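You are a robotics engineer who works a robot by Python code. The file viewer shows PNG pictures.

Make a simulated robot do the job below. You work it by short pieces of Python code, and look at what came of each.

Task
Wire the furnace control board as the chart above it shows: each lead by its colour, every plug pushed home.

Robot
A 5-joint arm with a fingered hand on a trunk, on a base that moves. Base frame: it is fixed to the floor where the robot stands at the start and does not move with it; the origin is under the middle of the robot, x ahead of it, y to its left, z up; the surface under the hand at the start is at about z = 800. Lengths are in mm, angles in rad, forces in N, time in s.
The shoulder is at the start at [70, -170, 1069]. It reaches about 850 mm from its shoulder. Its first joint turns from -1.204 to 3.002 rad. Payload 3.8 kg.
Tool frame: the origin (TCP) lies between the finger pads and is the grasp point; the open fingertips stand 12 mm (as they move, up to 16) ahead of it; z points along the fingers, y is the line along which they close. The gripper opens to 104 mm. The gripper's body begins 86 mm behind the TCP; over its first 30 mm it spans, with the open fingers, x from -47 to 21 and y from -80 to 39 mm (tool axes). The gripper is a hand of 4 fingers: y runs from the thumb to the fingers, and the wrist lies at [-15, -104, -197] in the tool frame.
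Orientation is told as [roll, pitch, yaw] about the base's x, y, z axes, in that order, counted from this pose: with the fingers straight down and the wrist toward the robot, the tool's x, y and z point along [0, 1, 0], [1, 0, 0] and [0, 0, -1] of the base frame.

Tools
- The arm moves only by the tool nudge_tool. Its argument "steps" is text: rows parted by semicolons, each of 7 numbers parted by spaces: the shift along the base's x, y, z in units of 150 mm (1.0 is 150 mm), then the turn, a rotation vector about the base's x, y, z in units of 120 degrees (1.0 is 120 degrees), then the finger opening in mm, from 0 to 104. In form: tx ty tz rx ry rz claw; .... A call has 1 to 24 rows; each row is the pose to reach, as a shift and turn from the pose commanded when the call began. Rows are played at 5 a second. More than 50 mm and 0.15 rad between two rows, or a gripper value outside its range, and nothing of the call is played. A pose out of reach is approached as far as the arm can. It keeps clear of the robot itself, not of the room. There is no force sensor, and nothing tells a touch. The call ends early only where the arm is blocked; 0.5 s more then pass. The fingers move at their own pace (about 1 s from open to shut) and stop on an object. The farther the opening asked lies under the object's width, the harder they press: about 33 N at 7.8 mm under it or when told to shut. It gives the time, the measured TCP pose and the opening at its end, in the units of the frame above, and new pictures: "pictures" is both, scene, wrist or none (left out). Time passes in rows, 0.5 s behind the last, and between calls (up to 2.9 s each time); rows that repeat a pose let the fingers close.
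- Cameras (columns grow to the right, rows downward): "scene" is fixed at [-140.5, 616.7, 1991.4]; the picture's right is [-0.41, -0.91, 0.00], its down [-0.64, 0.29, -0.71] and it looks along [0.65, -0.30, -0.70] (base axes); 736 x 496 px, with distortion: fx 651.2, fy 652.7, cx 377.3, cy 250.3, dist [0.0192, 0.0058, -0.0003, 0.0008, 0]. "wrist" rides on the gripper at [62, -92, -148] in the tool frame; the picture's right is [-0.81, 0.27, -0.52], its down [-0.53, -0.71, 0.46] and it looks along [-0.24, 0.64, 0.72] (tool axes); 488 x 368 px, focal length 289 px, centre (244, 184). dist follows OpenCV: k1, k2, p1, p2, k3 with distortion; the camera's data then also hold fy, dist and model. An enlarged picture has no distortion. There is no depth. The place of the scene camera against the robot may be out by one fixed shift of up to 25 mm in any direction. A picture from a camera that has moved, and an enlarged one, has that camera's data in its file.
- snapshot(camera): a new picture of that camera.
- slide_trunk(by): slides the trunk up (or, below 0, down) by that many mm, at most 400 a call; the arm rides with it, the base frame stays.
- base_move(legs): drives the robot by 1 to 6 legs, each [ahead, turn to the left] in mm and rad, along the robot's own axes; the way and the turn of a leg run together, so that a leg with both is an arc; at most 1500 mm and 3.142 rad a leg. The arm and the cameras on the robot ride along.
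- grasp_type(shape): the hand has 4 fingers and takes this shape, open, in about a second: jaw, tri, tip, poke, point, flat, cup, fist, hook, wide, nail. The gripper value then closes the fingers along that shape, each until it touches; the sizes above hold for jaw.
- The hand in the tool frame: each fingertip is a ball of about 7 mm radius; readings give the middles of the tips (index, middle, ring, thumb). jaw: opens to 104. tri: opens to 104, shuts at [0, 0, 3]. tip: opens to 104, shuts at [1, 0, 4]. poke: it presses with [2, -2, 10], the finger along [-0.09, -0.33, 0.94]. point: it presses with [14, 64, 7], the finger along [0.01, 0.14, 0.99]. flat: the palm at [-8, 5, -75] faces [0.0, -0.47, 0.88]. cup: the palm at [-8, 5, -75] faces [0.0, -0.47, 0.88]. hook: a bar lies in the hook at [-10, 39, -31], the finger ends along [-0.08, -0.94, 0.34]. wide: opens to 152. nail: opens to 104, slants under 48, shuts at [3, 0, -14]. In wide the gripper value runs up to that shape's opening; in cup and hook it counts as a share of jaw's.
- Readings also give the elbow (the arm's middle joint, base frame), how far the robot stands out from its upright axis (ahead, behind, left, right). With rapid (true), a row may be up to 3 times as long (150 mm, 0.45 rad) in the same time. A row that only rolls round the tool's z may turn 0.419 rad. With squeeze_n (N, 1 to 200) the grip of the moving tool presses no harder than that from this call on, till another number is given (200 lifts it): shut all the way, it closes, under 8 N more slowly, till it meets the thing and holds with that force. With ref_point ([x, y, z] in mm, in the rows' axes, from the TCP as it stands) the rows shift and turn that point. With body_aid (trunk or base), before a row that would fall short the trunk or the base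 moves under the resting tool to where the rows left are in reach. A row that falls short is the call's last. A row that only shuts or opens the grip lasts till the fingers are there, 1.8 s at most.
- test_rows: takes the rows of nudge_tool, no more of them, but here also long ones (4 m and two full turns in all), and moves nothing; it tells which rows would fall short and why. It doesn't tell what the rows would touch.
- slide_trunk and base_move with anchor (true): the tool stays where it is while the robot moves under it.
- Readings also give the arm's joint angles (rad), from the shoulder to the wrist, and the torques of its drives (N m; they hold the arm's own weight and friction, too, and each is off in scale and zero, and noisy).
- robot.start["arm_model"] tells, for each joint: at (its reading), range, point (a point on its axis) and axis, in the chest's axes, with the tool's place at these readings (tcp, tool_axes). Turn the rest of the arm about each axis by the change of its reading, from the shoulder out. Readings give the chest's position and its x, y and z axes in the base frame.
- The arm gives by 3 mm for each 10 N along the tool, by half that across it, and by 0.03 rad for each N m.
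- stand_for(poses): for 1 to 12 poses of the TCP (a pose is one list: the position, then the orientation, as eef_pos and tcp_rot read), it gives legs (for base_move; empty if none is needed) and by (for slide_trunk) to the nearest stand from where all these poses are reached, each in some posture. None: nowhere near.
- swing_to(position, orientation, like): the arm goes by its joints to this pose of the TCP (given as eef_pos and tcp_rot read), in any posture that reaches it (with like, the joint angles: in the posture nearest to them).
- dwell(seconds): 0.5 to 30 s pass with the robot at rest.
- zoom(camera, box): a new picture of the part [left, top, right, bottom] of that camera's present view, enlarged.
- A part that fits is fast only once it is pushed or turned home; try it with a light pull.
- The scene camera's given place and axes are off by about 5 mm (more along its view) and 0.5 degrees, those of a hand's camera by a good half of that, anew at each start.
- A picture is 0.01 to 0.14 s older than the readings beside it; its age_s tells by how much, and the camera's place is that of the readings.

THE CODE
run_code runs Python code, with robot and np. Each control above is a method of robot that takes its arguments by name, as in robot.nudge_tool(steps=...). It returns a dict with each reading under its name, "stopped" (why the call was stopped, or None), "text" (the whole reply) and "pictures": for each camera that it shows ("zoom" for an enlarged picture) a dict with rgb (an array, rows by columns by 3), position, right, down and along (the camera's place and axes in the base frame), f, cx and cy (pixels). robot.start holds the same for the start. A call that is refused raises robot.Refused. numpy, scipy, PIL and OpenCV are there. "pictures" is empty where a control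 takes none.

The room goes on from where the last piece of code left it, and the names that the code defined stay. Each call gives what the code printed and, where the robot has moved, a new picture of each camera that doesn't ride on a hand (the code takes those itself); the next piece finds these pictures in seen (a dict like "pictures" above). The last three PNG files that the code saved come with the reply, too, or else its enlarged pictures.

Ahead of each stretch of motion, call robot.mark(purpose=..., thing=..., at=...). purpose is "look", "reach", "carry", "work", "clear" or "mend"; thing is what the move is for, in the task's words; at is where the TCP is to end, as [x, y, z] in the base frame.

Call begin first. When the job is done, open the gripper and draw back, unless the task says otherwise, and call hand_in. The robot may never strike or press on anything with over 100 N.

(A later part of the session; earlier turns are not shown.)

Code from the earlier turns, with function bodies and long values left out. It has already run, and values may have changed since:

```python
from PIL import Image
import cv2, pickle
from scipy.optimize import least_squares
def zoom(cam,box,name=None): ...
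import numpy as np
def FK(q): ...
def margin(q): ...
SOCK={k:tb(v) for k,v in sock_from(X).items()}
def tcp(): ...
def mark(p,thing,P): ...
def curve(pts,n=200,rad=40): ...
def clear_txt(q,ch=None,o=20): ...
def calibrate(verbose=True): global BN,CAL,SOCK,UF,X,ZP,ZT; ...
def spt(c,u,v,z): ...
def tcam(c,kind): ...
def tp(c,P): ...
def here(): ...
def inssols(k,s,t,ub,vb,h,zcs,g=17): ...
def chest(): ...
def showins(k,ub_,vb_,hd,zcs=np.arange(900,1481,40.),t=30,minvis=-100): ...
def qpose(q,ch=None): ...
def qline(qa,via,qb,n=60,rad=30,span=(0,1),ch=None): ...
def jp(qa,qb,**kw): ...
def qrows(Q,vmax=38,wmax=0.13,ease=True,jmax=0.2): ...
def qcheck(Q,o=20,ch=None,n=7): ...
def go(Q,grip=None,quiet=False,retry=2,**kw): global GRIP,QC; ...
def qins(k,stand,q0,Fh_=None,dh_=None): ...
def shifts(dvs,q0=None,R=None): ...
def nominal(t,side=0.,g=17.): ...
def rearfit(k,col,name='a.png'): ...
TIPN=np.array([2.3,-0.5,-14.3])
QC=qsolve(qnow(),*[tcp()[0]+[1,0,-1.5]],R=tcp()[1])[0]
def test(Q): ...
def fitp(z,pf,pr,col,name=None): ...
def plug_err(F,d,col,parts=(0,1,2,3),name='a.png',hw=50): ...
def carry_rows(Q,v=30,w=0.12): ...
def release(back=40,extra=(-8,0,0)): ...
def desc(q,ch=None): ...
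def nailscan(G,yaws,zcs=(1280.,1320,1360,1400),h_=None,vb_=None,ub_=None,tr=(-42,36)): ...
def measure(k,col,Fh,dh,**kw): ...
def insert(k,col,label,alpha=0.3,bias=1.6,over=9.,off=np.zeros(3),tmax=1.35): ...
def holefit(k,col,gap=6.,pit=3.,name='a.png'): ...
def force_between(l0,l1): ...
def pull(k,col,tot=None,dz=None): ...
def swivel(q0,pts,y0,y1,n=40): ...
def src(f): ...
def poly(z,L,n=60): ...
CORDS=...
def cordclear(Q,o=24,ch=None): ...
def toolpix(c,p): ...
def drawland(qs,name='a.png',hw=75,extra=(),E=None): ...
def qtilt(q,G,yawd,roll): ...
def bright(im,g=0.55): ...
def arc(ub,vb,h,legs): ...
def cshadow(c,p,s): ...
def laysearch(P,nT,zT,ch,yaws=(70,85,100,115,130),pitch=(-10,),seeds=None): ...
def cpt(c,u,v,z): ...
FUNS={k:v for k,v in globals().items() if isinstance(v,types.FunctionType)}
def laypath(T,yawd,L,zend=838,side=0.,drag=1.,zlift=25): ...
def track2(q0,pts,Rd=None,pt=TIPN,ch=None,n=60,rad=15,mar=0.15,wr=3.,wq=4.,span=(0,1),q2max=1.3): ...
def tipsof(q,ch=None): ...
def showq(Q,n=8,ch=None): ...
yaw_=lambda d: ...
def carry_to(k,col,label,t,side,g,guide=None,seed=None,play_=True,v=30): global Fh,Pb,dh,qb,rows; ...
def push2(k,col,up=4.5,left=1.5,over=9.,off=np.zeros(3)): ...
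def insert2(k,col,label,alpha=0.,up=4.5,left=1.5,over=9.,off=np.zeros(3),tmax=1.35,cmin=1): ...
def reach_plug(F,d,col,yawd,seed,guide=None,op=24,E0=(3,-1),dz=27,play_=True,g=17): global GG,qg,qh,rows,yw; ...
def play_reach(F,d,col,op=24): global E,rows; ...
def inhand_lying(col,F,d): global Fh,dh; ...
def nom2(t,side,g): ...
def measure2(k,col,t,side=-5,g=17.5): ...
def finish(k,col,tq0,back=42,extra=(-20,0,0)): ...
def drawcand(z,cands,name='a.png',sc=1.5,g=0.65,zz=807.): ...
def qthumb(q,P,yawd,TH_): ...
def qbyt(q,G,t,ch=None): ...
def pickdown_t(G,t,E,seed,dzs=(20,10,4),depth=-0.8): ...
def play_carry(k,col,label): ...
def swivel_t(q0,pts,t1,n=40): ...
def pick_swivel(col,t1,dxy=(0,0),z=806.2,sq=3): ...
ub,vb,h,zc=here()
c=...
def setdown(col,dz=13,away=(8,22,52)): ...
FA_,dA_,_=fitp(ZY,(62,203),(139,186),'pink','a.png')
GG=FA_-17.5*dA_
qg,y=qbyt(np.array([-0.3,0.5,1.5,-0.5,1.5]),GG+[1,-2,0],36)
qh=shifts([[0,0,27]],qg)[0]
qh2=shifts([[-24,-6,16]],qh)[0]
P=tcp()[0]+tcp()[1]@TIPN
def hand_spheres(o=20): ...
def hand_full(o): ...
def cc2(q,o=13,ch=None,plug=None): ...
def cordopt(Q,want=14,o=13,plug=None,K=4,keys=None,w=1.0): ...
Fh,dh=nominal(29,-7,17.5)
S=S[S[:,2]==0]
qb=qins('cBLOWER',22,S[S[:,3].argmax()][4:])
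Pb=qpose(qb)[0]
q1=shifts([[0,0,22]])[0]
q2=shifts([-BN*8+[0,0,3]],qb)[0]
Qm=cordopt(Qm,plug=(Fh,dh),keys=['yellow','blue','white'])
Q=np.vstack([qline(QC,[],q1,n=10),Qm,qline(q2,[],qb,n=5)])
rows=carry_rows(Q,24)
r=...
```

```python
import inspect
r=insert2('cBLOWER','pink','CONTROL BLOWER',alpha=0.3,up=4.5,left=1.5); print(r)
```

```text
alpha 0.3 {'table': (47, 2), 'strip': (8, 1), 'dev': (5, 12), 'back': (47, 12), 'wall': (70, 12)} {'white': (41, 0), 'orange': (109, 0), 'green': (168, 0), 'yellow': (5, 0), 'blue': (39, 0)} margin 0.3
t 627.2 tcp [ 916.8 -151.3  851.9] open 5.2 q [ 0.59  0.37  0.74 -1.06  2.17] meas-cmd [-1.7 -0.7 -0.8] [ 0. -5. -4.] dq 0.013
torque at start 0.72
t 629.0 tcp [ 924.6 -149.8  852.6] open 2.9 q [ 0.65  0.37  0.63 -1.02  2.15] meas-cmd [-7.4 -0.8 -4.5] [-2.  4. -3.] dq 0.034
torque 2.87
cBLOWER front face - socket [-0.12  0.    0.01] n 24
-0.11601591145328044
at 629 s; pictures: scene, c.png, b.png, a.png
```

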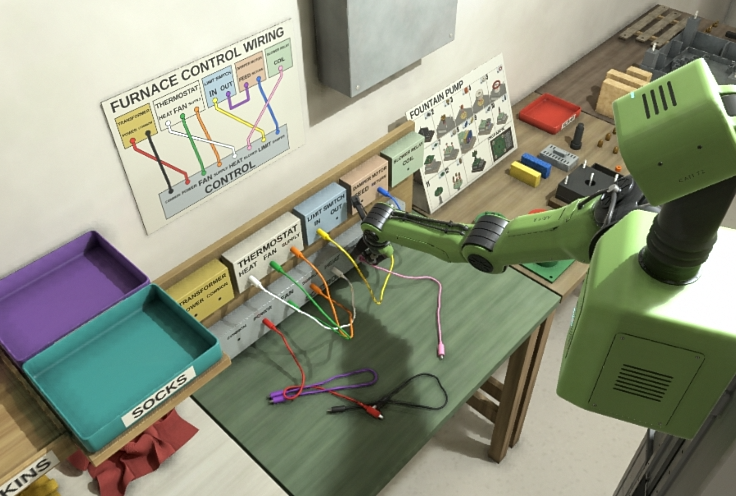

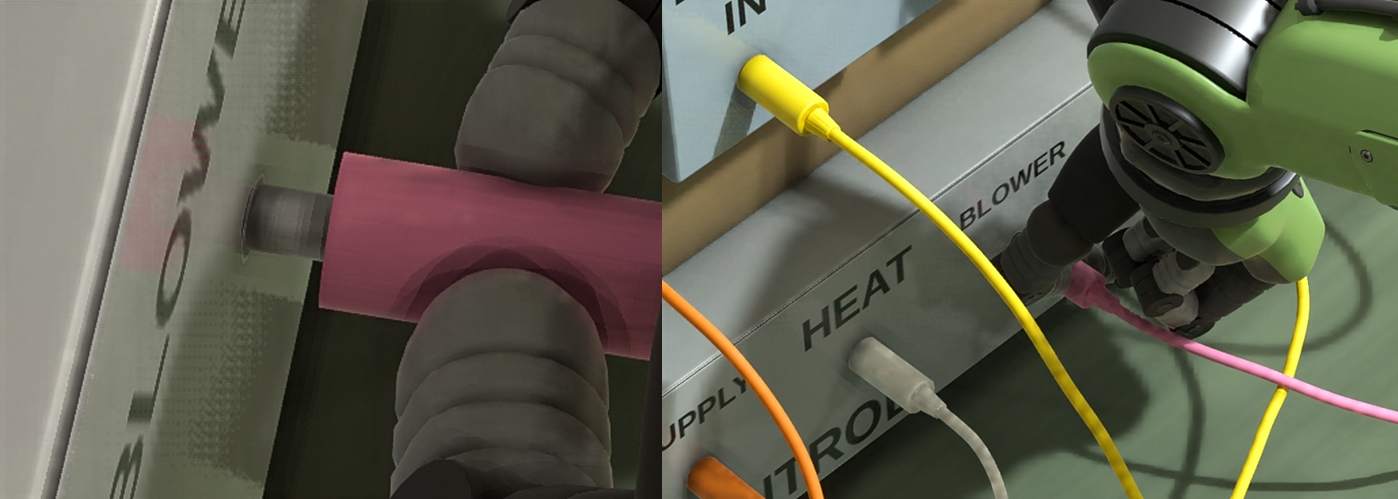

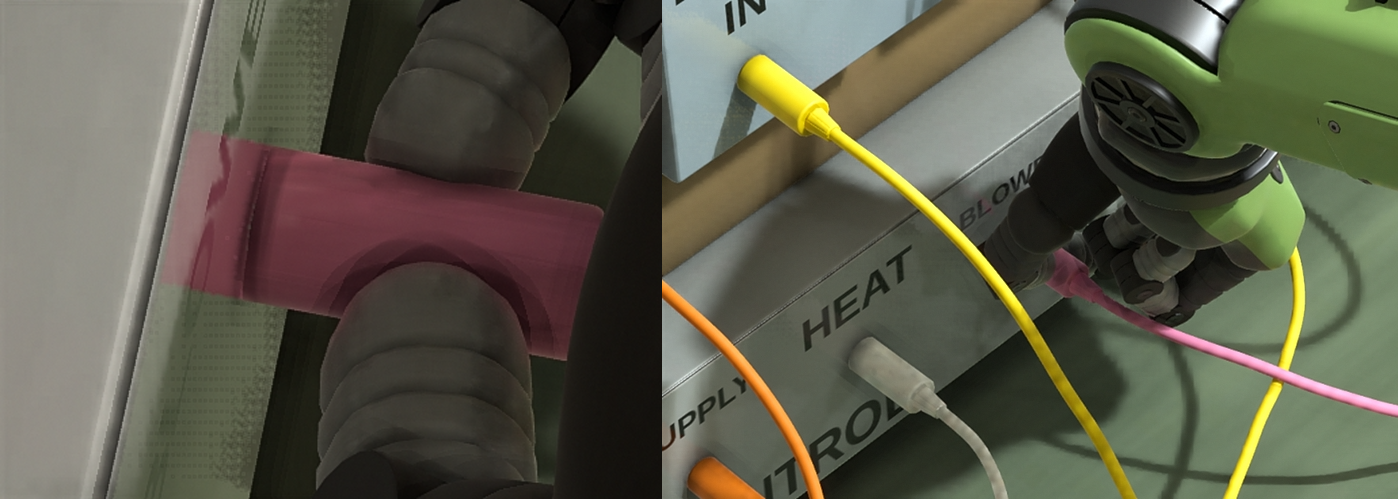

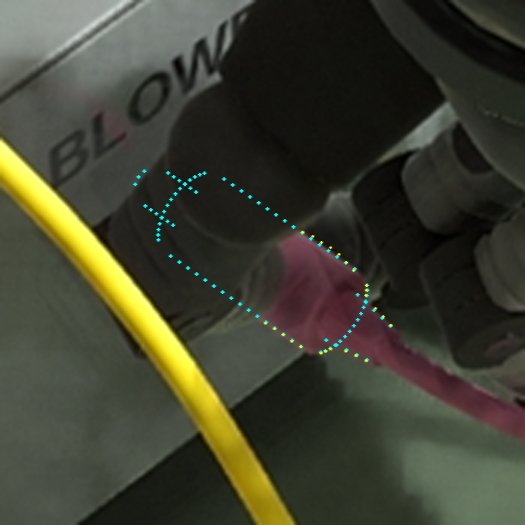

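```python
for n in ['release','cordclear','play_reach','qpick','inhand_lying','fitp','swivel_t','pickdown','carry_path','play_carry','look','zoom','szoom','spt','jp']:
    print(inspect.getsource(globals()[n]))
for ex in [(-12,0,0),(-12,0,10),(-5,0,15)]:
    qr=release(40,ex); Q=qline(QC,[],qr,n=15); print(ex,qpose(qr)[0].round(0),cordclear(Q,24),clear_txt(qr,o=24))
z=zoom([400,310,480,380]) if False else None
```

```text
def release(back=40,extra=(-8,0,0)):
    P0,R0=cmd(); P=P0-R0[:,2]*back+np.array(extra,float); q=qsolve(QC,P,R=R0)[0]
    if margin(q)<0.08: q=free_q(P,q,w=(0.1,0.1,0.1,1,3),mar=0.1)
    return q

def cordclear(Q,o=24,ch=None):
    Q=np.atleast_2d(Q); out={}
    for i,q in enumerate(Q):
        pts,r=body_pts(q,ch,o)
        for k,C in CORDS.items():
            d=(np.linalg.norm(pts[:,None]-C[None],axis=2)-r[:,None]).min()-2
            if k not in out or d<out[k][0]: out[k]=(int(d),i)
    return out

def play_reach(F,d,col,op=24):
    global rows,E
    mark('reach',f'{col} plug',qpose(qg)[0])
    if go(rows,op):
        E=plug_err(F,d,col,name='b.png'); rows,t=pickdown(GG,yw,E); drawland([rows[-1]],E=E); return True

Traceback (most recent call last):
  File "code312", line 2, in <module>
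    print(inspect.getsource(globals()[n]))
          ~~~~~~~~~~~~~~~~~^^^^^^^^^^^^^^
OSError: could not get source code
at 629 s; pictures: none, as the robot has not moved
```

```python
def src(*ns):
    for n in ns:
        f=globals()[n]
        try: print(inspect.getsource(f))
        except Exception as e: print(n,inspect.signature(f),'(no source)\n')
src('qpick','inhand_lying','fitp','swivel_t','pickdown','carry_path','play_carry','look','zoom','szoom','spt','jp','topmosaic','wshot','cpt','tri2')
for ex in [(-12,0,0),(-12,0,10),(-5,0,15)]:
    qr=release(40,ex); Q=qline(QC,[],qr,n=15); print(ex,qpose(qr)[0].round(0),cordclear(Q,24),clear_txt(qr,o=24))
```

```text
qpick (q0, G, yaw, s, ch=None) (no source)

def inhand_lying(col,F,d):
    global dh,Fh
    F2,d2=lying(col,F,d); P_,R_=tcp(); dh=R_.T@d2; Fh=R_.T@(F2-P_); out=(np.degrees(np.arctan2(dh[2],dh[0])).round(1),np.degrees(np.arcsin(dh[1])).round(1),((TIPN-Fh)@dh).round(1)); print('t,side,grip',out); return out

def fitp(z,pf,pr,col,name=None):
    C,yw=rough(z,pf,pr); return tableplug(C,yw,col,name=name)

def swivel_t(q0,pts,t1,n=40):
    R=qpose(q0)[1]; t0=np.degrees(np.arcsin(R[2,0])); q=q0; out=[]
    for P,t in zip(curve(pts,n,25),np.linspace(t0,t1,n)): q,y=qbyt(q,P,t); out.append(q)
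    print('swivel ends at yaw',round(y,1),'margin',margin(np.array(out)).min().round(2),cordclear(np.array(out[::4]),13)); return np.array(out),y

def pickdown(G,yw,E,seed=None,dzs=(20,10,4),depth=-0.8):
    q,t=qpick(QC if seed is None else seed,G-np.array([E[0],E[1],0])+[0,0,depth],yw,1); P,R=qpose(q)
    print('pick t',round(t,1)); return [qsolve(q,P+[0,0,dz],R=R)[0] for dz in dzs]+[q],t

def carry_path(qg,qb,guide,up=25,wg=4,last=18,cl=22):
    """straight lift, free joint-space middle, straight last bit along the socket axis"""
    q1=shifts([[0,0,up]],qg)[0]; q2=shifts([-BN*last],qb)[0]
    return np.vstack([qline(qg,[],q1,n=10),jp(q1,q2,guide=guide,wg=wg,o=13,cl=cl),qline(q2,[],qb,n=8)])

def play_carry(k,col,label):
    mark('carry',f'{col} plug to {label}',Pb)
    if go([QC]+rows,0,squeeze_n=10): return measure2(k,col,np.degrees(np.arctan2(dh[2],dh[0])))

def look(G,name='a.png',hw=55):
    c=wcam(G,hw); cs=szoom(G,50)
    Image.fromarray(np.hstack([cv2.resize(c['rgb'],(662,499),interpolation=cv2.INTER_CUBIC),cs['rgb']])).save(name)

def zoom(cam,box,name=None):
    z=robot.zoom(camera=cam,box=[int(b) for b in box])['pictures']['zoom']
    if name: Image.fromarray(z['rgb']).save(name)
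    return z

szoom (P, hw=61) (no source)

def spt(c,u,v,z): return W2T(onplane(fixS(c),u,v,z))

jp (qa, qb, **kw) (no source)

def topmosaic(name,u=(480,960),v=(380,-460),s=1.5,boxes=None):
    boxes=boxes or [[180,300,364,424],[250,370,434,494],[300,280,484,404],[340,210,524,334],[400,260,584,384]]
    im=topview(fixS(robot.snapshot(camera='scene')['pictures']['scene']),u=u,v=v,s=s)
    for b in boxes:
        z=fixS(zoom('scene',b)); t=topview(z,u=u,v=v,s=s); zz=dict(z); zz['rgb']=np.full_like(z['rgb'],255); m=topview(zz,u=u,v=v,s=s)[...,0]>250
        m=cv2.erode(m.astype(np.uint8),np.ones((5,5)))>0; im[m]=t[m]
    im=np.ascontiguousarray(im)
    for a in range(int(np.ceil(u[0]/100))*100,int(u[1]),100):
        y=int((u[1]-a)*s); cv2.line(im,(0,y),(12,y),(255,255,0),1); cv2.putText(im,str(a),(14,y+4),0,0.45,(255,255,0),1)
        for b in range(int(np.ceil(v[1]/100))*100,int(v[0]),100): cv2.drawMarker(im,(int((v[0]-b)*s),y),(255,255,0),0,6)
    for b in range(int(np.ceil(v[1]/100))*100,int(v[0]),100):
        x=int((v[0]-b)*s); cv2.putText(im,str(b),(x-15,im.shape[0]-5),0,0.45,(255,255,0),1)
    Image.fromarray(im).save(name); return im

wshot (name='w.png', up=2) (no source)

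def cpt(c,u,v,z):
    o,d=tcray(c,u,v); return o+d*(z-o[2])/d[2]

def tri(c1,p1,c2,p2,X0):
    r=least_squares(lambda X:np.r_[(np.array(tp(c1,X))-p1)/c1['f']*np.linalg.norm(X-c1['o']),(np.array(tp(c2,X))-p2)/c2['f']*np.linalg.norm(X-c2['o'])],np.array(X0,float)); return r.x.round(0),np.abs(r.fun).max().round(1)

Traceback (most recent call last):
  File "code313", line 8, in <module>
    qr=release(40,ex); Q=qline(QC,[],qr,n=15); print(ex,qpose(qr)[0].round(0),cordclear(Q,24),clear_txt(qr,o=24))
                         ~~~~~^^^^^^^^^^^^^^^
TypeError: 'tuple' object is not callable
at 629 s; pictures: none, as the robot has not moved
```

```python
ex=FUNS['ex']; src=FUNS['src']
print(sorted(FUNS))
for e_ in [(-12,0,0),(-12,0,10),(-5,0,15)]:
    qr=release(40,e_); Q=qline(QC,[],qr,n=15); print(e_,qpose(qr)[0].round(0),cordclear(Q,24),clear_txt(qr,o=24))
```

```text
['FK', 'IK', 'R2rpy', 'Rx', 'Ry', 'Rz', 'T', 'T2W', 'W2T', 'anyins', 'anypick', 'arc', 'base', 'best', 'blob', 'body_pts', 'boxes', 'bright', 'byshadow', 'calibrate', 'camR', 'camat', 'carry_path', 'carry_rows', 'check', 'chest', 'chest_read', 'cl', 'clear', 'clear_txt', 'cmd', 'contour', 'cordclear', 'cordmask', 'cordpose', 'cordscan', 'corr', 'cpt', 'cshadow', 'curve', 'dark', 'dense', 'desc', 'descend', 'downrows', 'drawland', 'edges', 'err', 'ex', 'feas_map', 'fitp', 'fitplug', 'fitplug2', 'fixS', 'fixW', 'fk', 'flat', 'fm', 'force_between', 'free_q', 'freetrack', 'fromC', 'fullscan', 'go', 'grab', 'hand_spheres', 'hcat', 'here', 'holefit', 'home_rows', 'hscan', 'hulls', 'ik', 'inhand', 'ins_q', 'insert', 'inssols', 'instab', 'jp', 'jplan', 'landing', 'laypts', 'laysearch', 'least_squares', 'letgo', 'line_rows', 'look', 'lying', 'margin', 'mark', 'measure', 'mkch', 'mv', 'nailscan', 'near', 'nominal', 'nrm',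 'onplane', 'overlay', 'pdir', 'pickR', 'pickdown', 'picksols', 'play', 'plug_err', 'plugness', 'plugpose', 'pmap', 'pn', 'poly', 'pose_fix', 'pose_for', 'proj', 'project', 'pull', 'push_rows', 'qcheck', 'qcmd', 'qdown', 'qins', 'qline', 'qnow', 'qpick', 'qplug', 'qpose', 'qrows', 'qsolve', 'qtilt', 'qto', 'ray', 'rearfit', 'rel_cmd', 'release', 'release_rows', 'report', 'resample', 'resid', 'rod', 'rough', 'rpy2R', 'rv', 'scan', 'seat', 'see_sockets', 'shift_rows', 'shifts', 'show', 'showins', 'slide_rows', 'smooth', 'sock_from', 'sols', 'solve_pos', 'splev', 'splprep', 'spt', 'src', 'sstep', 'standsearch', 'start_rows', 'steps_of', 'strip', 'swivel', 'szoom', 'tableplug', 'tb', 'tcam', 'tcp', 'tcray', 'test', 'tipsto', 'toC', 'to_rows', 'toolR', 'toolpix', 'topmosaic', 'topview', 'tp', 'tplane', 'track', 'tray', 'tri', 'tri2', 'true_err', 'trunk', 'upd', 'via_q', 'vis', 'wcam', 'wpt', 'wshot', 'wzoom', 'yawfor', 'yawmap', 'yawrange', 'zoom', 'zoom2']
(-12, 0, 0) [ 900. -165.  888.] {'white': (40, 0), 'orange': (104, 0), 'green': (168, 0), 'yellow': (2, 0), 'blue': (9, 14)} {'strip': (30, 1), 'dev': (29, 12), 'back': (71, 12)}
(-12, 0, 10) [ 900. -165.  898.] {'white': (40, 0), 'orange': (104, 0), 'green': (168, 0), 'yellow': (2, 0), 'blue': (5, 14)} {'strip': (30, 1), 'dev': (29, 12), 'back': (71, 12)}
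(-5, 0, 15) [ 907. -165.  903.] {'white': (40, 0), 'orange': (104, 0), 'green': (168, 0), 'yellow': (2, 0), 'blue': (6, 14)} {'strip': (24, 1), 'dev': (22, 12), 'back': (64, 12)}
at 629 s; pictures: none, as the robot has not moved
```

```python
print(finish('cBLOWER','pink',0.72,40,(-12,0,0)))
z=zoom('scene',[395,305,487,367],'a.png'); print(z['rgb'].shape)
```

```text
t 630.2 tcp [ 921.6 -151.1  854.6] open 3.2 q [ 0.6   0.37  0.72 -1.05  2.17] meas-cmd [ 1.5 -0.1  1.7] [ 1. -4.  1.] dq 0.014
cBLOWER front face - socket [ 0.24  0.16 -0.1 ] n 24
pull torque change -1.17
{'table': (78, 2), 'strip': (42, 1), 'dev': (42, 12)} 0.33
t 632.3 tcp [ 887.4 -165.5  883.8] open 24.8 q [ 0.41  0.41  1.12 -1.29  2.23] meas-cmd [-1.   0.7 -0.4] [ 1. -3. -6.] dq 0.016
cBLOWER front face - socket [ 0.01 -0.13  0.09] n 39
True
(499, 736, 3)
at 632 s; pictures: scene, c.png, b.png, a.png
```

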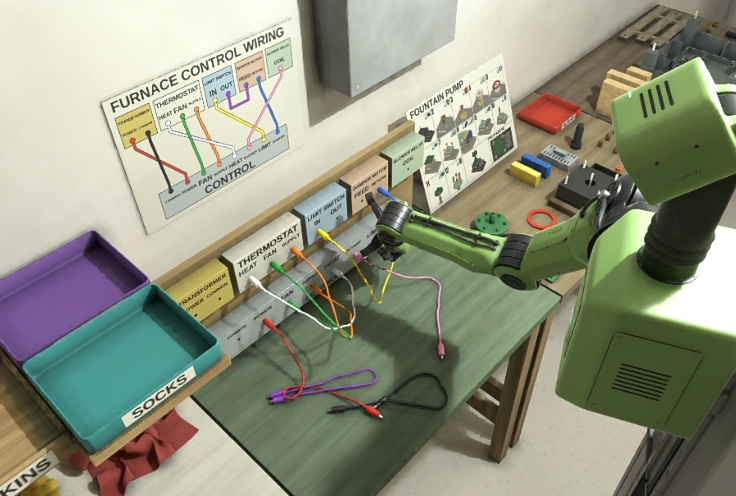

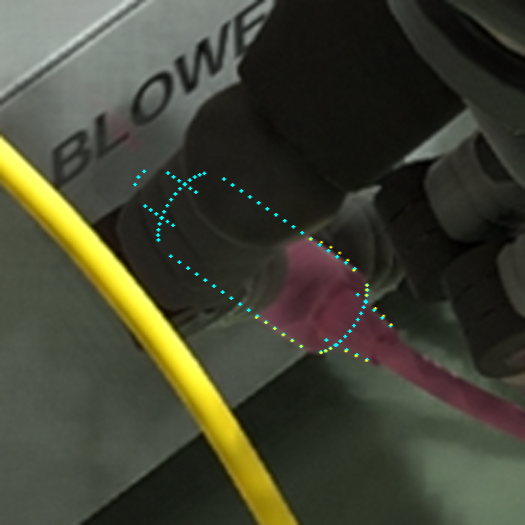

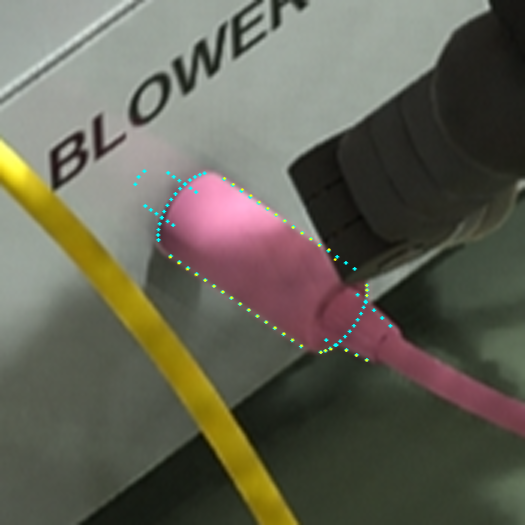

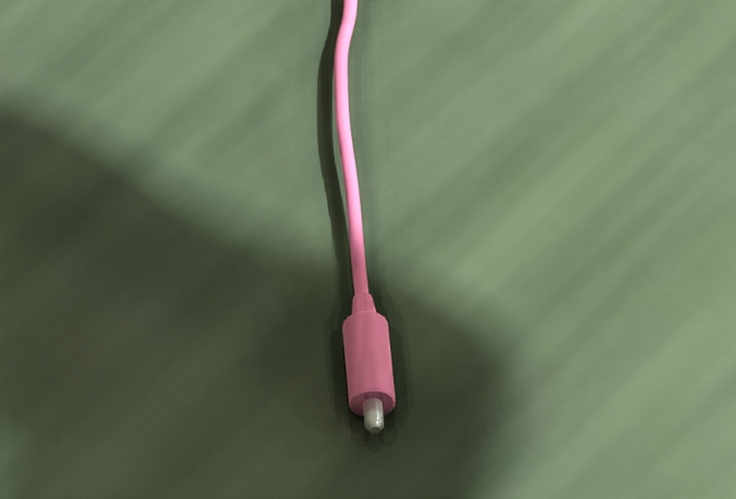

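```python
F,d=fitp(z,(372,402),(364,318),'pink','a.png')[:2]
print(F,d,yaw_(d))
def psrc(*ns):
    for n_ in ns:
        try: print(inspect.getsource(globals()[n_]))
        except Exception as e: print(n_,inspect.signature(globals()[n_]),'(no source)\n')
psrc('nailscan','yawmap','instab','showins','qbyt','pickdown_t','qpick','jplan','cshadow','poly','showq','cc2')
ub,vb,h,zc=here(); print(ub,vb,h,zc)
```

```text
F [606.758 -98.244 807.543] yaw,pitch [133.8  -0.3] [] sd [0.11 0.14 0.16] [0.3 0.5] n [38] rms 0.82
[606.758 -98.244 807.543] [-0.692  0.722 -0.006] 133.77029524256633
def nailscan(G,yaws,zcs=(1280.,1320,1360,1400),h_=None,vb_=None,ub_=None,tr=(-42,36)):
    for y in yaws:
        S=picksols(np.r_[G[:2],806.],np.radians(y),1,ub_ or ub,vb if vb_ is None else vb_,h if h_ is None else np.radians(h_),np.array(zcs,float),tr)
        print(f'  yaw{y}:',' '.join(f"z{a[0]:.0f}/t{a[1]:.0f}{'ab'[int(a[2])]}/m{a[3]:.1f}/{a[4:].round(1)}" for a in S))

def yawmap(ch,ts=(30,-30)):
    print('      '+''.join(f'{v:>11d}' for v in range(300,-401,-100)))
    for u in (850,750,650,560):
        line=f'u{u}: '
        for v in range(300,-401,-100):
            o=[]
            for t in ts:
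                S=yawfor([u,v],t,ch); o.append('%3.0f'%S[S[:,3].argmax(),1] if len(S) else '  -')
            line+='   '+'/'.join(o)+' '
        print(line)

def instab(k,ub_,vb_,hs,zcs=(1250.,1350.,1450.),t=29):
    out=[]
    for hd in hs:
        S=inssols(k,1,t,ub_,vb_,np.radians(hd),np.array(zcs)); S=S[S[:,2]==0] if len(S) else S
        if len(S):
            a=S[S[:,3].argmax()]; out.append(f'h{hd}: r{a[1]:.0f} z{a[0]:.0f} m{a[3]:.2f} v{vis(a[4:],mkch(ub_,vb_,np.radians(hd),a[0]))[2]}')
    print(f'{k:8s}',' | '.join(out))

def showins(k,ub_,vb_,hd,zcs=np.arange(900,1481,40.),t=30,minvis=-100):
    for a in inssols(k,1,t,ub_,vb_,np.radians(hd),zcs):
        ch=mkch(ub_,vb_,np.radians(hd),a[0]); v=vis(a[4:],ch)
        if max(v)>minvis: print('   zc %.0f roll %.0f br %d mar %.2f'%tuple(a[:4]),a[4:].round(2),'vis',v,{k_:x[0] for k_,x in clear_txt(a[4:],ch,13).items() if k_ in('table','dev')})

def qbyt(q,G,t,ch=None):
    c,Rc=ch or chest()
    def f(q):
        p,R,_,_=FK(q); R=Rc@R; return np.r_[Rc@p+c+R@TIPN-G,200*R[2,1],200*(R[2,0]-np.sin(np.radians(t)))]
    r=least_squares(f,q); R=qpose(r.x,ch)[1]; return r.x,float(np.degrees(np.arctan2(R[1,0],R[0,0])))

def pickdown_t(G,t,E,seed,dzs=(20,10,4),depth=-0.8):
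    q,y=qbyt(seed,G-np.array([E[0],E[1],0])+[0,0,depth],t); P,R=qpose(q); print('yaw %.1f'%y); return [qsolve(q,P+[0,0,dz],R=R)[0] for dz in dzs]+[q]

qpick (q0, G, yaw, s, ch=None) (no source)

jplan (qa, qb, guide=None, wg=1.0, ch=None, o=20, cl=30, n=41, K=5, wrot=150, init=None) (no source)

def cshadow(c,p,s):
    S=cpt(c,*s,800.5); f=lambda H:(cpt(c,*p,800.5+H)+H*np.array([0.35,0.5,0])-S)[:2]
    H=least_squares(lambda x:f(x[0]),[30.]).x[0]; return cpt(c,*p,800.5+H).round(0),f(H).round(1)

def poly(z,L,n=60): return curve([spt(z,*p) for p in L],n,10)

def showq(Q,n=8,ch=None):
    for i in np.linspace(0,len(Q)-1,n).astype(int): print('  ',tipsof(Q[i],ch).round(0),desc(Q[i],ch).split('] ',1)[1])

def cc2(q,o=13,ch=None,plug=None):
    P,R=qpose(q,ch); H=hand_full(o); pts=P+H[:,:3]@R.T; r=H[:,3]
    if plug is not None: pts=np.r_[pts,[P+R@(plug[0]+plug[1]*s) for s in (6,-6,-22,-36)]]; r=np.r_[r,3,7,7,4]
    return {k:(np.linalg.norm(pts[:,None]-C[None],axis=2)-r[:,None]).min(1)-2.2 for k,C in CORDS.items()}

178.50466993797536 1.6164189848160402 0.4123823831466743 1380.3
at 632 s; pictures: a.png
```

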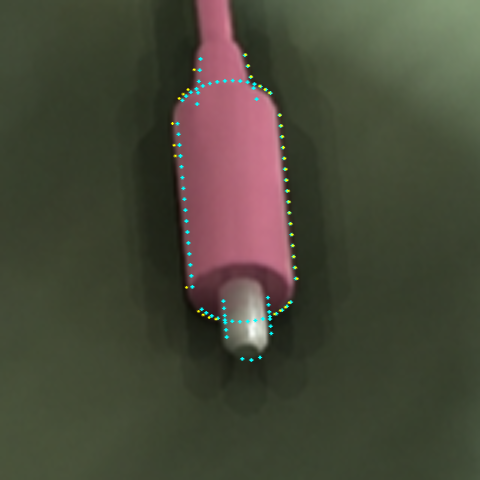

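```python
FP,dP=F.copy(),d.copy()
G=F-17*d
nailscan(G,[115,120,128,134],zcs=(zc,))
showins('COIL',ub,vb,np.degrees(h),np.array([zc]),t=29)
print(desc(QC))
z=zoom('scene',[330,200,460,330],'a.png')
```

```text
yaw115: z1380/t-12a/m0.5/[-0.4  0.3  1.8 -0.8  0.1]
  yaw120: z1380/t-15a/m0.5/[-0.4  0.3  1.8 -0.7 -0. ]
  yaw128: z1380/t-21a/m0.4/[-0.4  0.3  1.8 -0.7 -0.2]
  yaw134: z1380/t-25a/m0.4/[-0.4  0.3  1.8 -0.6 -0.3]
   zc 1380 roll 5 br 0 mar 0.67 [ 0.46  0.73  1.12 -1.33  1.92] vis [1, -6, 0] {'dev': 10}
[ 888. -166.  884.] xaz -19 t 25 ytilt -26 q [ 0.42  0.41  1.11 -1.29  2.22]
at 632 s; pictures: a.png
```

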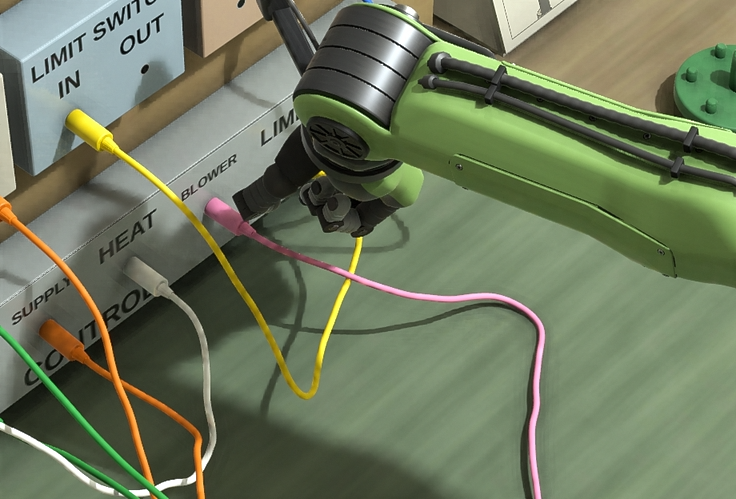

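```python
c=tcam(z) if 'tcam' in globals() else None
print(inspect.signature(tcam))
print('yellow model',CORDS['yellow'][::len(CORDS['yellow'])//10].round(0))
print('blue model',CORDS['blue'][::len(CORDS['blue'])//10].round(0))
try:
    print(cshadow(c,(305,395),(265,412)), cshadow(c,(350,275),(330,332)), cshadow(c,(430,297),(425,318)))
except Exception as e: print(e)
print([spt(z,*p).round(0) for p in [(350,275,852),(430,297,825),(500,298,805),(540,330,803),(535,480,803)]])
```

```text
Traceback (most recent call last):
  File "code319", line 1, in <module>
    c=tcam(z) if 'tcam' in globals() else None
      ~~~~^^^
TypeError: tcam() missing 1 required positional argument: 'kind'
at 632 s; pictures: none, as the robot has not moved
```

```python
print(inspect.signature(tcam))
cz=tcam(z,'s')
print('yellow model',CORDS['yellow'][::len(CORDS['yellow'])//10].round(0))
print('blue model',CORDS['blue'][::len(CORDS['blue'])//10].round(0))
try:
    print(cshadow(cz,(305,395),(265,412)), cshadow(cz,(350,275),(330,332)), cshadow(cz,(430,297),(425,318)))
except Exception as e: print(e)
print([spt(z,*p).round(0) for p in [(350,275,852),(430,297,825),(500,298,805),(540,330,803),(535,480,803)]])
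```

```text
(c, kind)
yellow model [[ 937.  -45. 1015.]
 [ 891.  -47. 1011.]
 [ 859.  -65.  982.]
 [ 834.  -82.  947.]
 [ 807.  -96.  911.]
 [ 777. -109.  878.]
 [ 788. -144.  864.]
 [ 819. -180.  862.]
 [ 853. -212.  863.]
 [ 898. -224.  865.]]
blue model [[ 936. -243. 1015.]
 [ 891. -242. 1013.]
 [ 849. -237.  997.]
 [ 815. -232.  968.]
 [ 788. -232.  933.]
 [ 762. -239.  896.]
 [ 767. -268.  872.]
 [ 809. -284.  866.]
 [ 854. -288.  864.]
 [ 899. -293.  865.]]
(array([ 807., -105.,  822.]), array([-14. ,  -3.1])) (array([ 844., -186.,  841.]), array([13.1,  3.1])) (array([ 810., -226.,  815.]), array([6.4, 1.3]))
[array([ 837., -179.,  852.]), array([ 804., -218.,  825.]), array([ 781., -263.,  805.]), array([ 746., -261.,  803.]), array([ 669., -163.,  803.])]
at 632 s; pictures: none, as the robot has not moved
```

```python
S_=SOCK['cBLOWER']
CORDS['pink']=curve([S_,S_-BN*40,[843,-183,846],[806,-222,820],[781,-263,805],[746,-261,803],[669,-163,803],[650,-140,804]],80,10)
y_=CORDS['yellow']; CORDS['yellow']=curve([SOCK['IN'],SOCK['IN']-BN*42+[0,0,-3],spt(z,190,215,965),spt(z,245,300,905),spt(z,305,395,845),spt(z,335,325,842),spt(z,358,245,852),SOCK['cLIMIT']-BN*40,SOCK['cLIMIT']],100,10)
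print(CORDS['yellow'][::10].round(0))
reach_plug(FP,dP,'pink',124,[-0.4,0.3,1.8,-0.7,-0.1],guide=[[850,-170,930],[740,-150,930]],play_=False)
```

```text
[[ 935.  -47. 1015.]
 [ 891.  -49. 1007.]
 [ 870.  -68.  971.]
 [ 849.  -78.  931.]
 [ 826.  -85.  892.]
 [ 800.  -90.  855.]
 [ 810. -125.  843.]
 [ 831. -166.  845.]
 [ 856. -204.  853.]
 [ 895. -224.  864.]]
margins [0.74 0.49 0.53 0.64 0.78] clear {'table': (25, 1), 'strip': (42, 1), 'dev': (42, 12)} path [(888, -166, 884), (849, -166, 914), (799, -159, 925), (749, -149, 919), (702, -138, 899), (659, -126, 871), (625, -116, 820)]
t -18.4 {'white': (69, 0), 'orange': (128, 0), 'green': (145, 75), 'yellow': (17, 0), 'blue': (-7, 9), 'pink': (29, 0)} down {'white': (144, 0), 'orange': (141, 0), 'green': (155, 0), 'yellow': (129, 0), 'blue': (153, 0), 'pink': (31, 0)}
21 ([], 'every row is in reach')
at 632 s; pictures: scene
```

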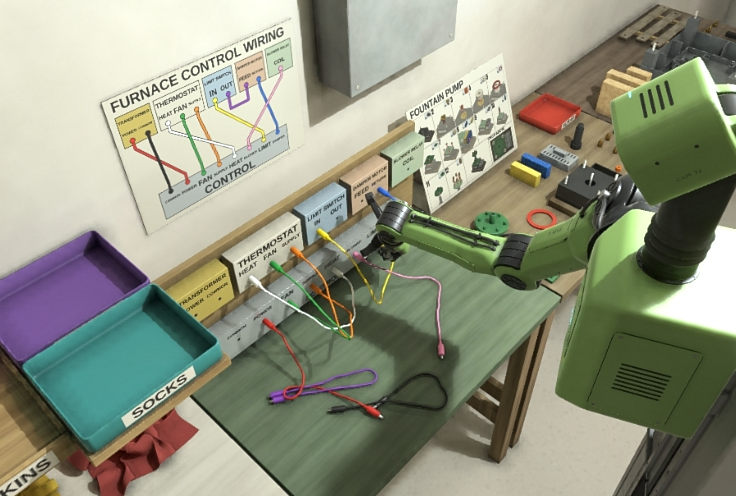

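```python
qh2=shifts([[0,0,28]],qh)[0]
Q=jp(QC,qh2,guide=[[850,-160,925],[740,-135,935]],wg=2,o=24,cl=28)
Qn=cordopt(Q,want=14,o=24)
Q2=np.vstack([Qn,qline(qh2,[],qh,n=6)]); qcheck(Q2,o=24); print(cordclear(Q2,24))
rows=qrows(Q2,36,0.135); print(len(rows),test(rows[:24]))
```

```text
clearance before [ 4 -5  3  9 19 35 51 67 83 87 73 65] after [ 4 18 13 14 20 43 57 66 77 86 78 69]
margins [0.74 0.49 0.5  0.62 0.78] clear {'table': (25, 1), 'strip': (42, 1), 'dev': (40, 12)} path [(888, -166, 884), (867, -135, 913), (780, -147, 929), (730, -129, 914), (679, -126, 886), (629, -119, 854), (625, -116, 820)]
{'white': (64, 3), 'orange': (111, 4), 'green': (146, 35), 'yellow': (16, 5), 'blue': (4, 0), 'pink': (29, 0)}
21 ([], 'every row is in reach')
at 632 s; pictures: scene
```

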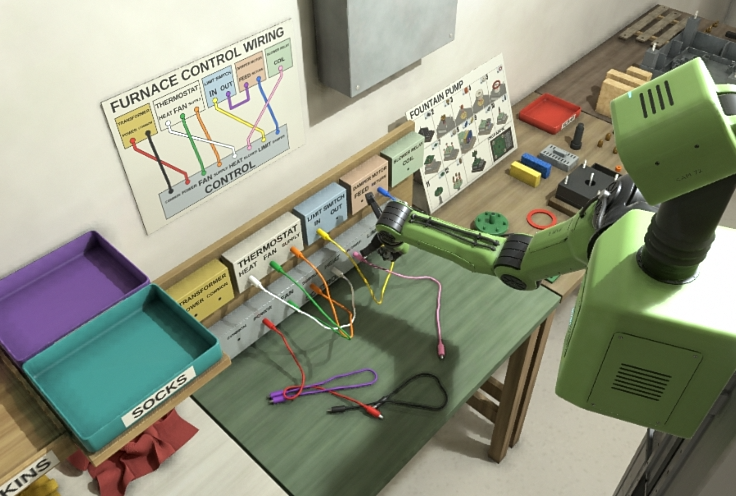

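```python
play_reach(FP,dP,'pink')
```

```text
t 636.9 tcp [ 625.  -116.4  820. ] open 24.7 q [-0.4   0.31  1.87 -0.79 -0.06] meas-cmd [-0.7  0.4 -0.2] [-1.  2.  2.] dq 0.002
F [605.79  -96.978 807.692] yaw,pitch [133.6   0. ] [] sd [0.13 0.08 0.15] [0.3 0.4] n [47] rms 0.77
reading error [ 1.  -1.2 -0.1] true-cmd [ 0.3 -0.9 -0.2]
pick t -18.1
at 637 s; pictures: scene, b.png, a.png
```

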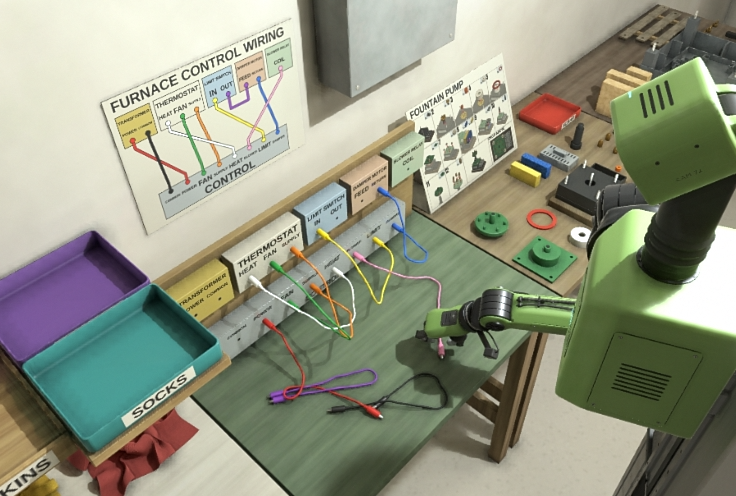

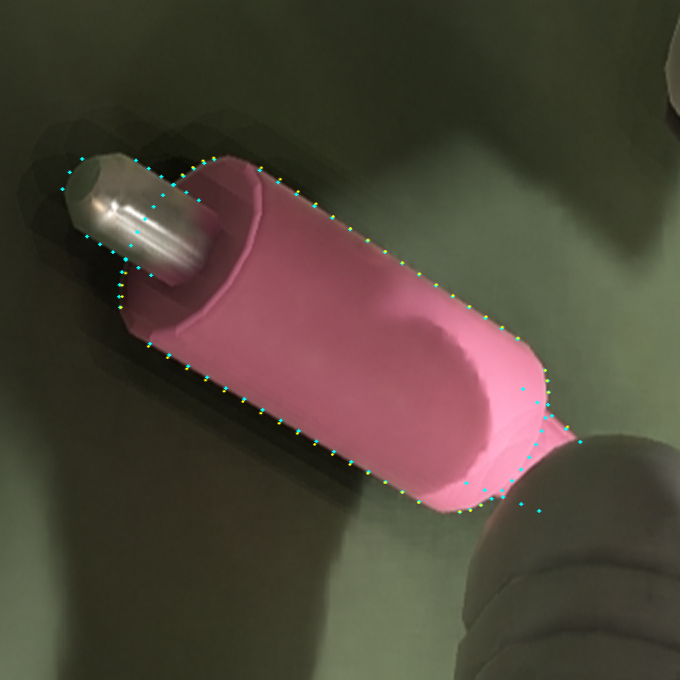

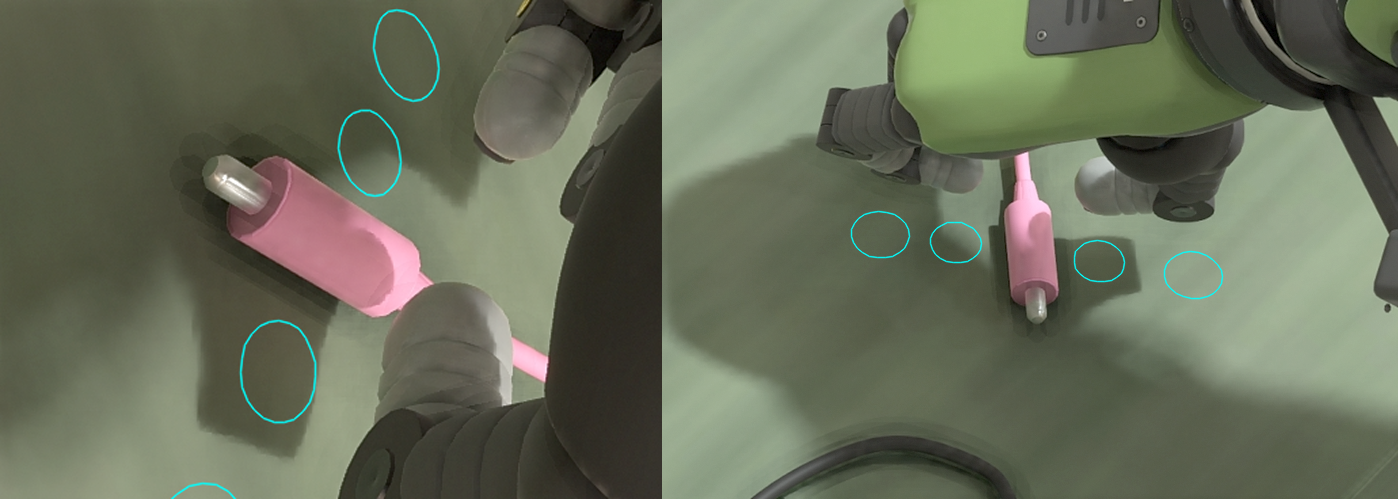

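```python
print(pick_swivel('pink',29,(22,-12)))
```

```text
t 639.3 tcp [ 624.  -112.6  795.2] open 11.7 q [-0.38  0.28  1.77 -0.7  -0.09] meas-cmd [1.7 2.3 2.9] [ 5. -5. -1.] dq 0.006
swivel ends at yaw 69.3 margin 0.46 {'white': (146, 2), 'orange': (147, 1), 'green': (161, 0), 'yellow': (112, 5), 'blue': (113, 9), 'pink': (5, 9)}
13 ([], 'every row is in reach')
t 642.5 tcp [ 642.5 -117.2  794.5] open 7.8 q [-0.42  0.39  1.65 -0.47  1.25] meas-cmd [0.1 0.1 1.9] [ 4.  1. -2.] dq 0.006
F [ 645.77 -104.79  807.85] yaw,pitch [72.8  0.8] scene off [ 0.42 -0.47] sd [0.11 0.07 0.17] [0.4 0.5] n [44, 29] rms 1.06
in tool [17.6 -1.3 -5.4]
t,side,grip (np.float64(28.5), np.float64(-3.6), np.float64(-17.7))
(np.float64(28.5), np.float64(-3.6), np.float64(-17.7))
at 643 s; pictures: scene, a.png
```

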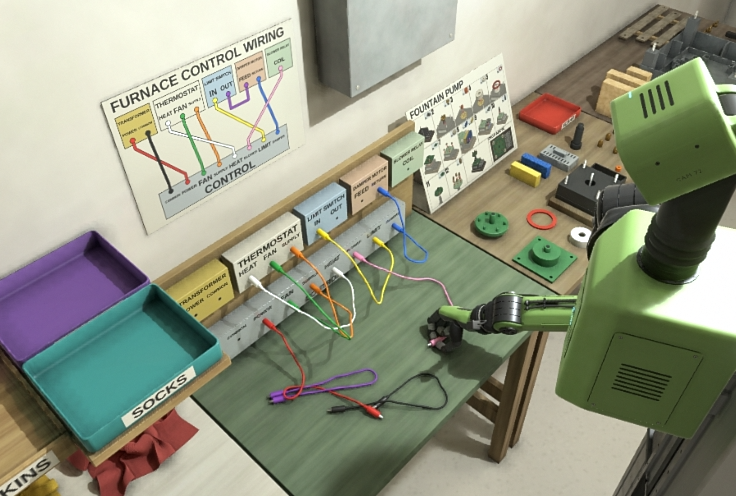

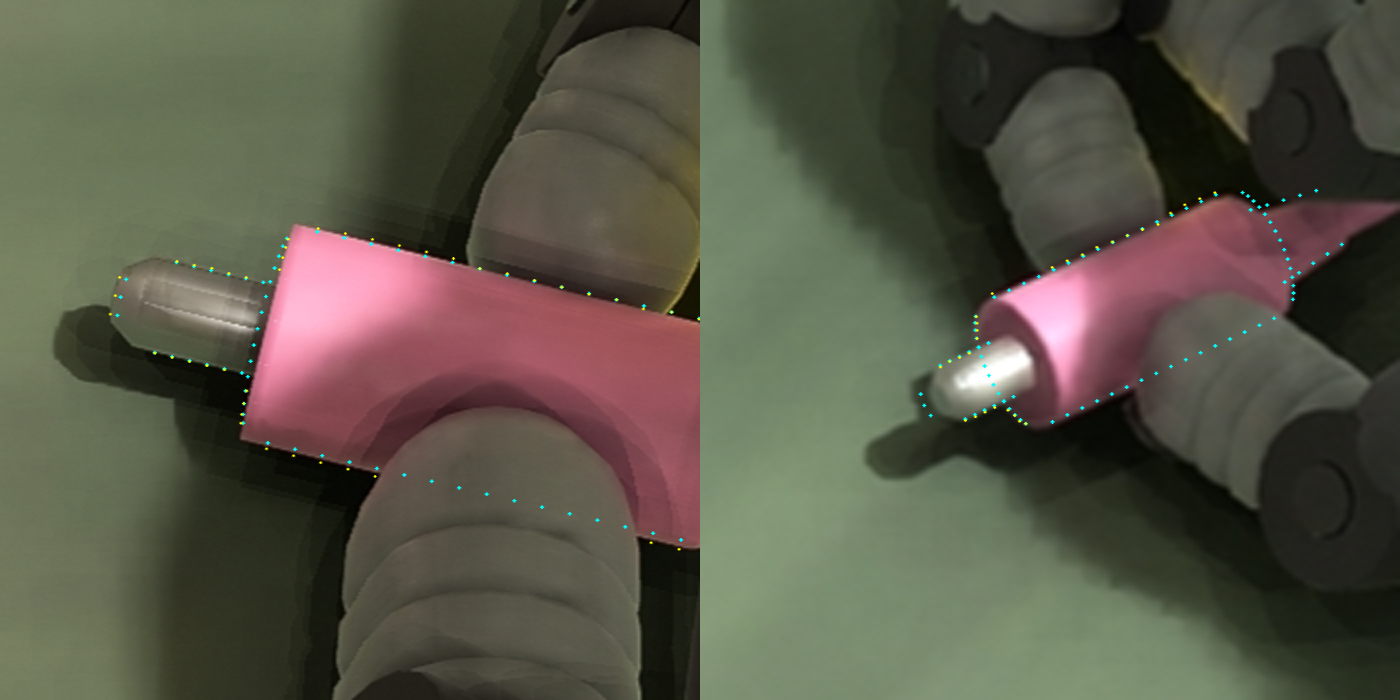

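```python
pk=CORDS.pop('pink')
carry_to('COIL','pink','BLOWER RELAY COIL',28.5,-3.6,17.7,guide=[[680,-200,900],[730,-320,985],[820,-350,1005]],play_=False)
```

```text
margins [0.68 0.56 0.48 0.45 0.87] clear {'table': (-1, 0), 'dev': (30, 1), 'back': (72, 1), 'ebox': (49, 12), 'pump': (36, 3)} path [(642, -117, 792), (658, -152, 852), (683, -209, 903), (709, -268, 948), (754, -321, 985), (825, -346, 1001), (901, -352, 1003)]
[ 902. -352. 1003.] xaz -6 t 28 ytilt -4 q [ 0.4   0.74  1.22 -1.43  1.99] {'white': (165, 3), 'orange': (174, 5), 'green': (201, 4), 'yellow': (116, 2), 'blue': (52, 27)} flush {'white': (275, 0), 'orange': (293, 0), 'green': (338, 0), 'yellow': (176, 0), 'blue': (63, 0)}
19 ([], 'every row is in reach')
at 643 s; pictures: scene
```

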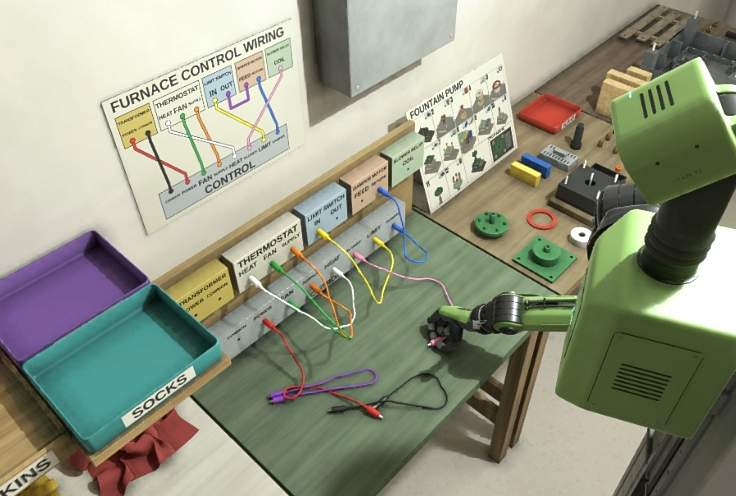

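```python
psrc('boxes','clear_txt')
for s in (22,0,-9): print(s,clear_txt(qins(  'COIL',s,qb),o=13))
zoom('scene',[370,90,520,230],'a.png');
```

```text
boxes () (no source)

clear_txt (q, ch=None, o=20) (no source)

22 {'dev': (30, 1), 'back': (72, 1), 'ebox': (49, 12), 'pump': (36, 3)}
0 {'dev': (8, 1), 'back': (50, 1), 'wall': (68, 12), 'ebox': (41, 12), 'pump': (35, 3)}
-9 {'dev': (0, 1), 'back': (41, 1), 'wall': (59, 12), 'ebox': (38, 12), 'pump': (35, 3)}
at 643 s; pictures: a.png
```

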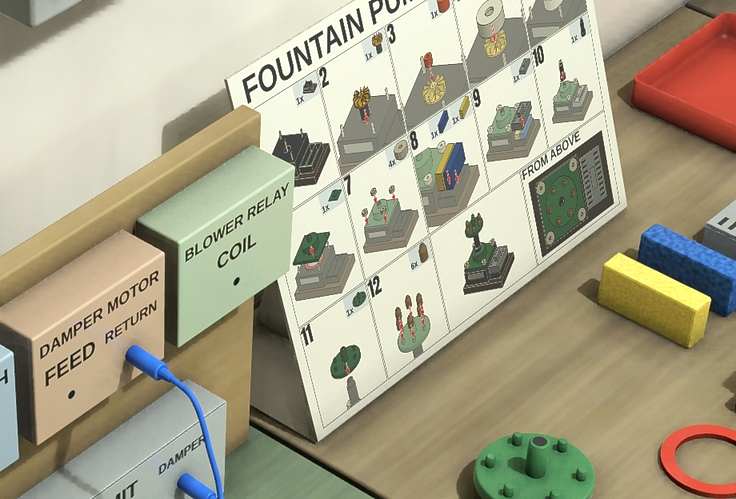

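```python
def showcords(box,name='a.png',keys=None):
    z=zoom('scene',box); c=tcam(z,'s'); im=np.ascontiguousarray(z['rgb'].copy())
    for k in keys or CORDS:
        for p in CORDS[k][::2]:
            x,y=tp(c,p); cv2.circle(im,(int(x),int(y)),1,(255,0,0),-1)
    Image.fromarray(im).save(name); return z
z=showcords([300,170,500,330])
```

```text
at 643 s; pictures: a.png
```

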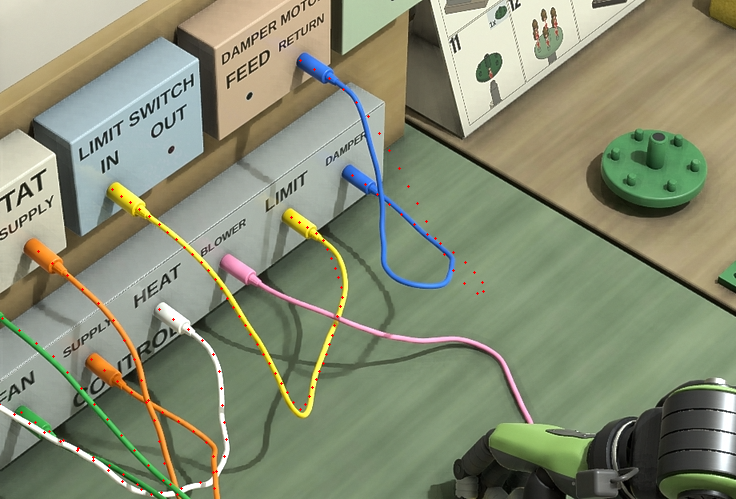

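```python
ims=[rearfit(k,c_,None)[1] for k,c_ in (('RETURN','blue'),('cDAMPER','blue'),('cLIMIT','yellow'),('IN','yellow'))]
Image.fromarray(np.hstack([cv2.resize(i,(350,350)) for i in ims])).save('b.png')
z=zoom('scene',[350,180,470,290],'a.png'); cz=tcam(z,'s'); print(z['rgb'].shape)
```

```text
RETURN front face - socket [ 1.05  0.11 -0.12] n 44
cDAMPER front face - socket [ 0.6   0.16 -0.16] n 42
cLIMIT front face - socket [ 0.77  0.09 -0.09] n 42
IN front face - socket [ 0.6   0.15 -0.11] n 44
(499, 736, 3)
at 643 s; pictures: b.png, a.png
```

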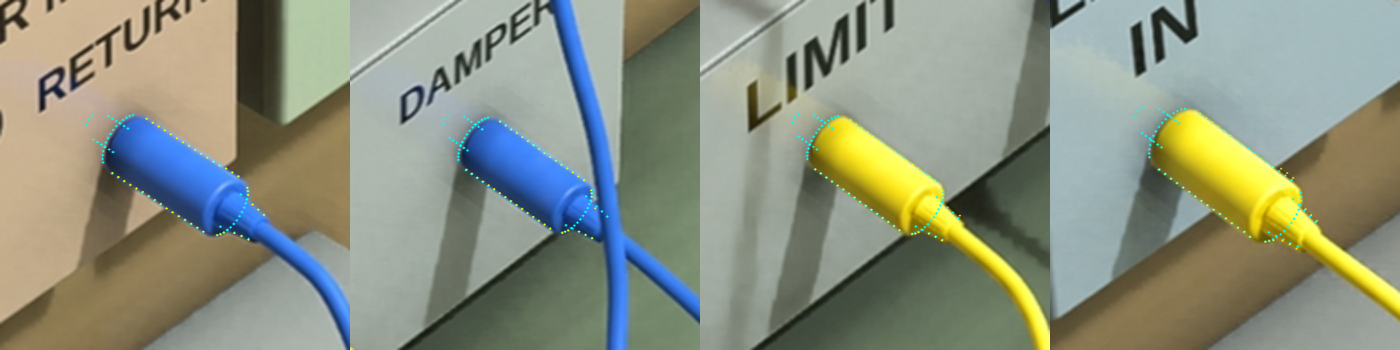

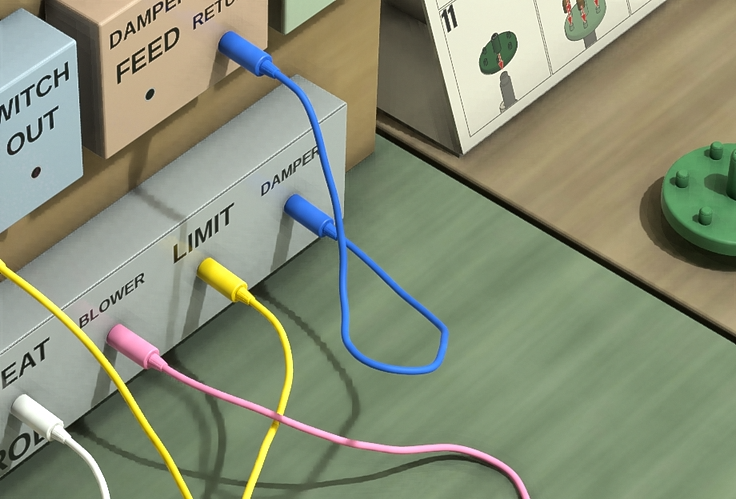

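```python
B_=curve([SOCK['RETURN'],SOCK['RETURN']-BN*40]+[spt(z,*p) for p in [(305,105,995),(335,200,938),(343,300,880),(352,350,858),(410,372,848),(447,340,852)]]+[SOCK['cDAMPER']-BN*40,SOCK['cDAMPER']],100,10)
print(B_[::10].round(0),np.linalg.norm(np.diff(B_,axis=0),axis=1).sum()); CORDS['blue']=B_
play_carry('COIL','pink','BLOWER RELAY COIL')
```

```text
[[ 936. -245. 1015.]
 [ 897. -246. 1012.]
 [ 881. -253.  977.]
 [ 868. -255.  939.]
 [ 858. -250.  900.]
 [ 842. -241.  865.]
 [ 812. -256.  849.]
 [ 822. -286.  854.]
 [ 861. -292.  860.]
 [ 901. -298.  865.]] 396.2337030577443
t 647.0 tcp [ 900.5 -349.3 1001.1] open 6.2 q [ 0.4   0.74  1.22 -1.44  1.99] meas-cmd [-1.2  3.2 -2. ] [ 2. -0. -1.] dq 0.007
COIL off mm [ 2.22 -1.2 ] score 0.57 dist 177
pose fix [ 1.73  1.62 -0.36] [-0.2  0.3  0.6] rms 0.86 ['COIL']
F [ 910.8  -347.27 1024.85] yaw,pitch [14.2 37.3] scene off [-2.07  1.21] sd [0.25 0.49 0.85] [0.8 0.9] n [33, 16] rms 1.21
in hand [ 18.87  -2.7  -17.07] t -9.5 side -16.5 grip at -15.6 axis-tips [ 1.1  3.8 -0. ]
pin tip - socket [-19.37   5.31  15.56]  front face - socket [-26.24   3.57  10.16]
at 647 s; pictures: scene, s.png, a.png
```

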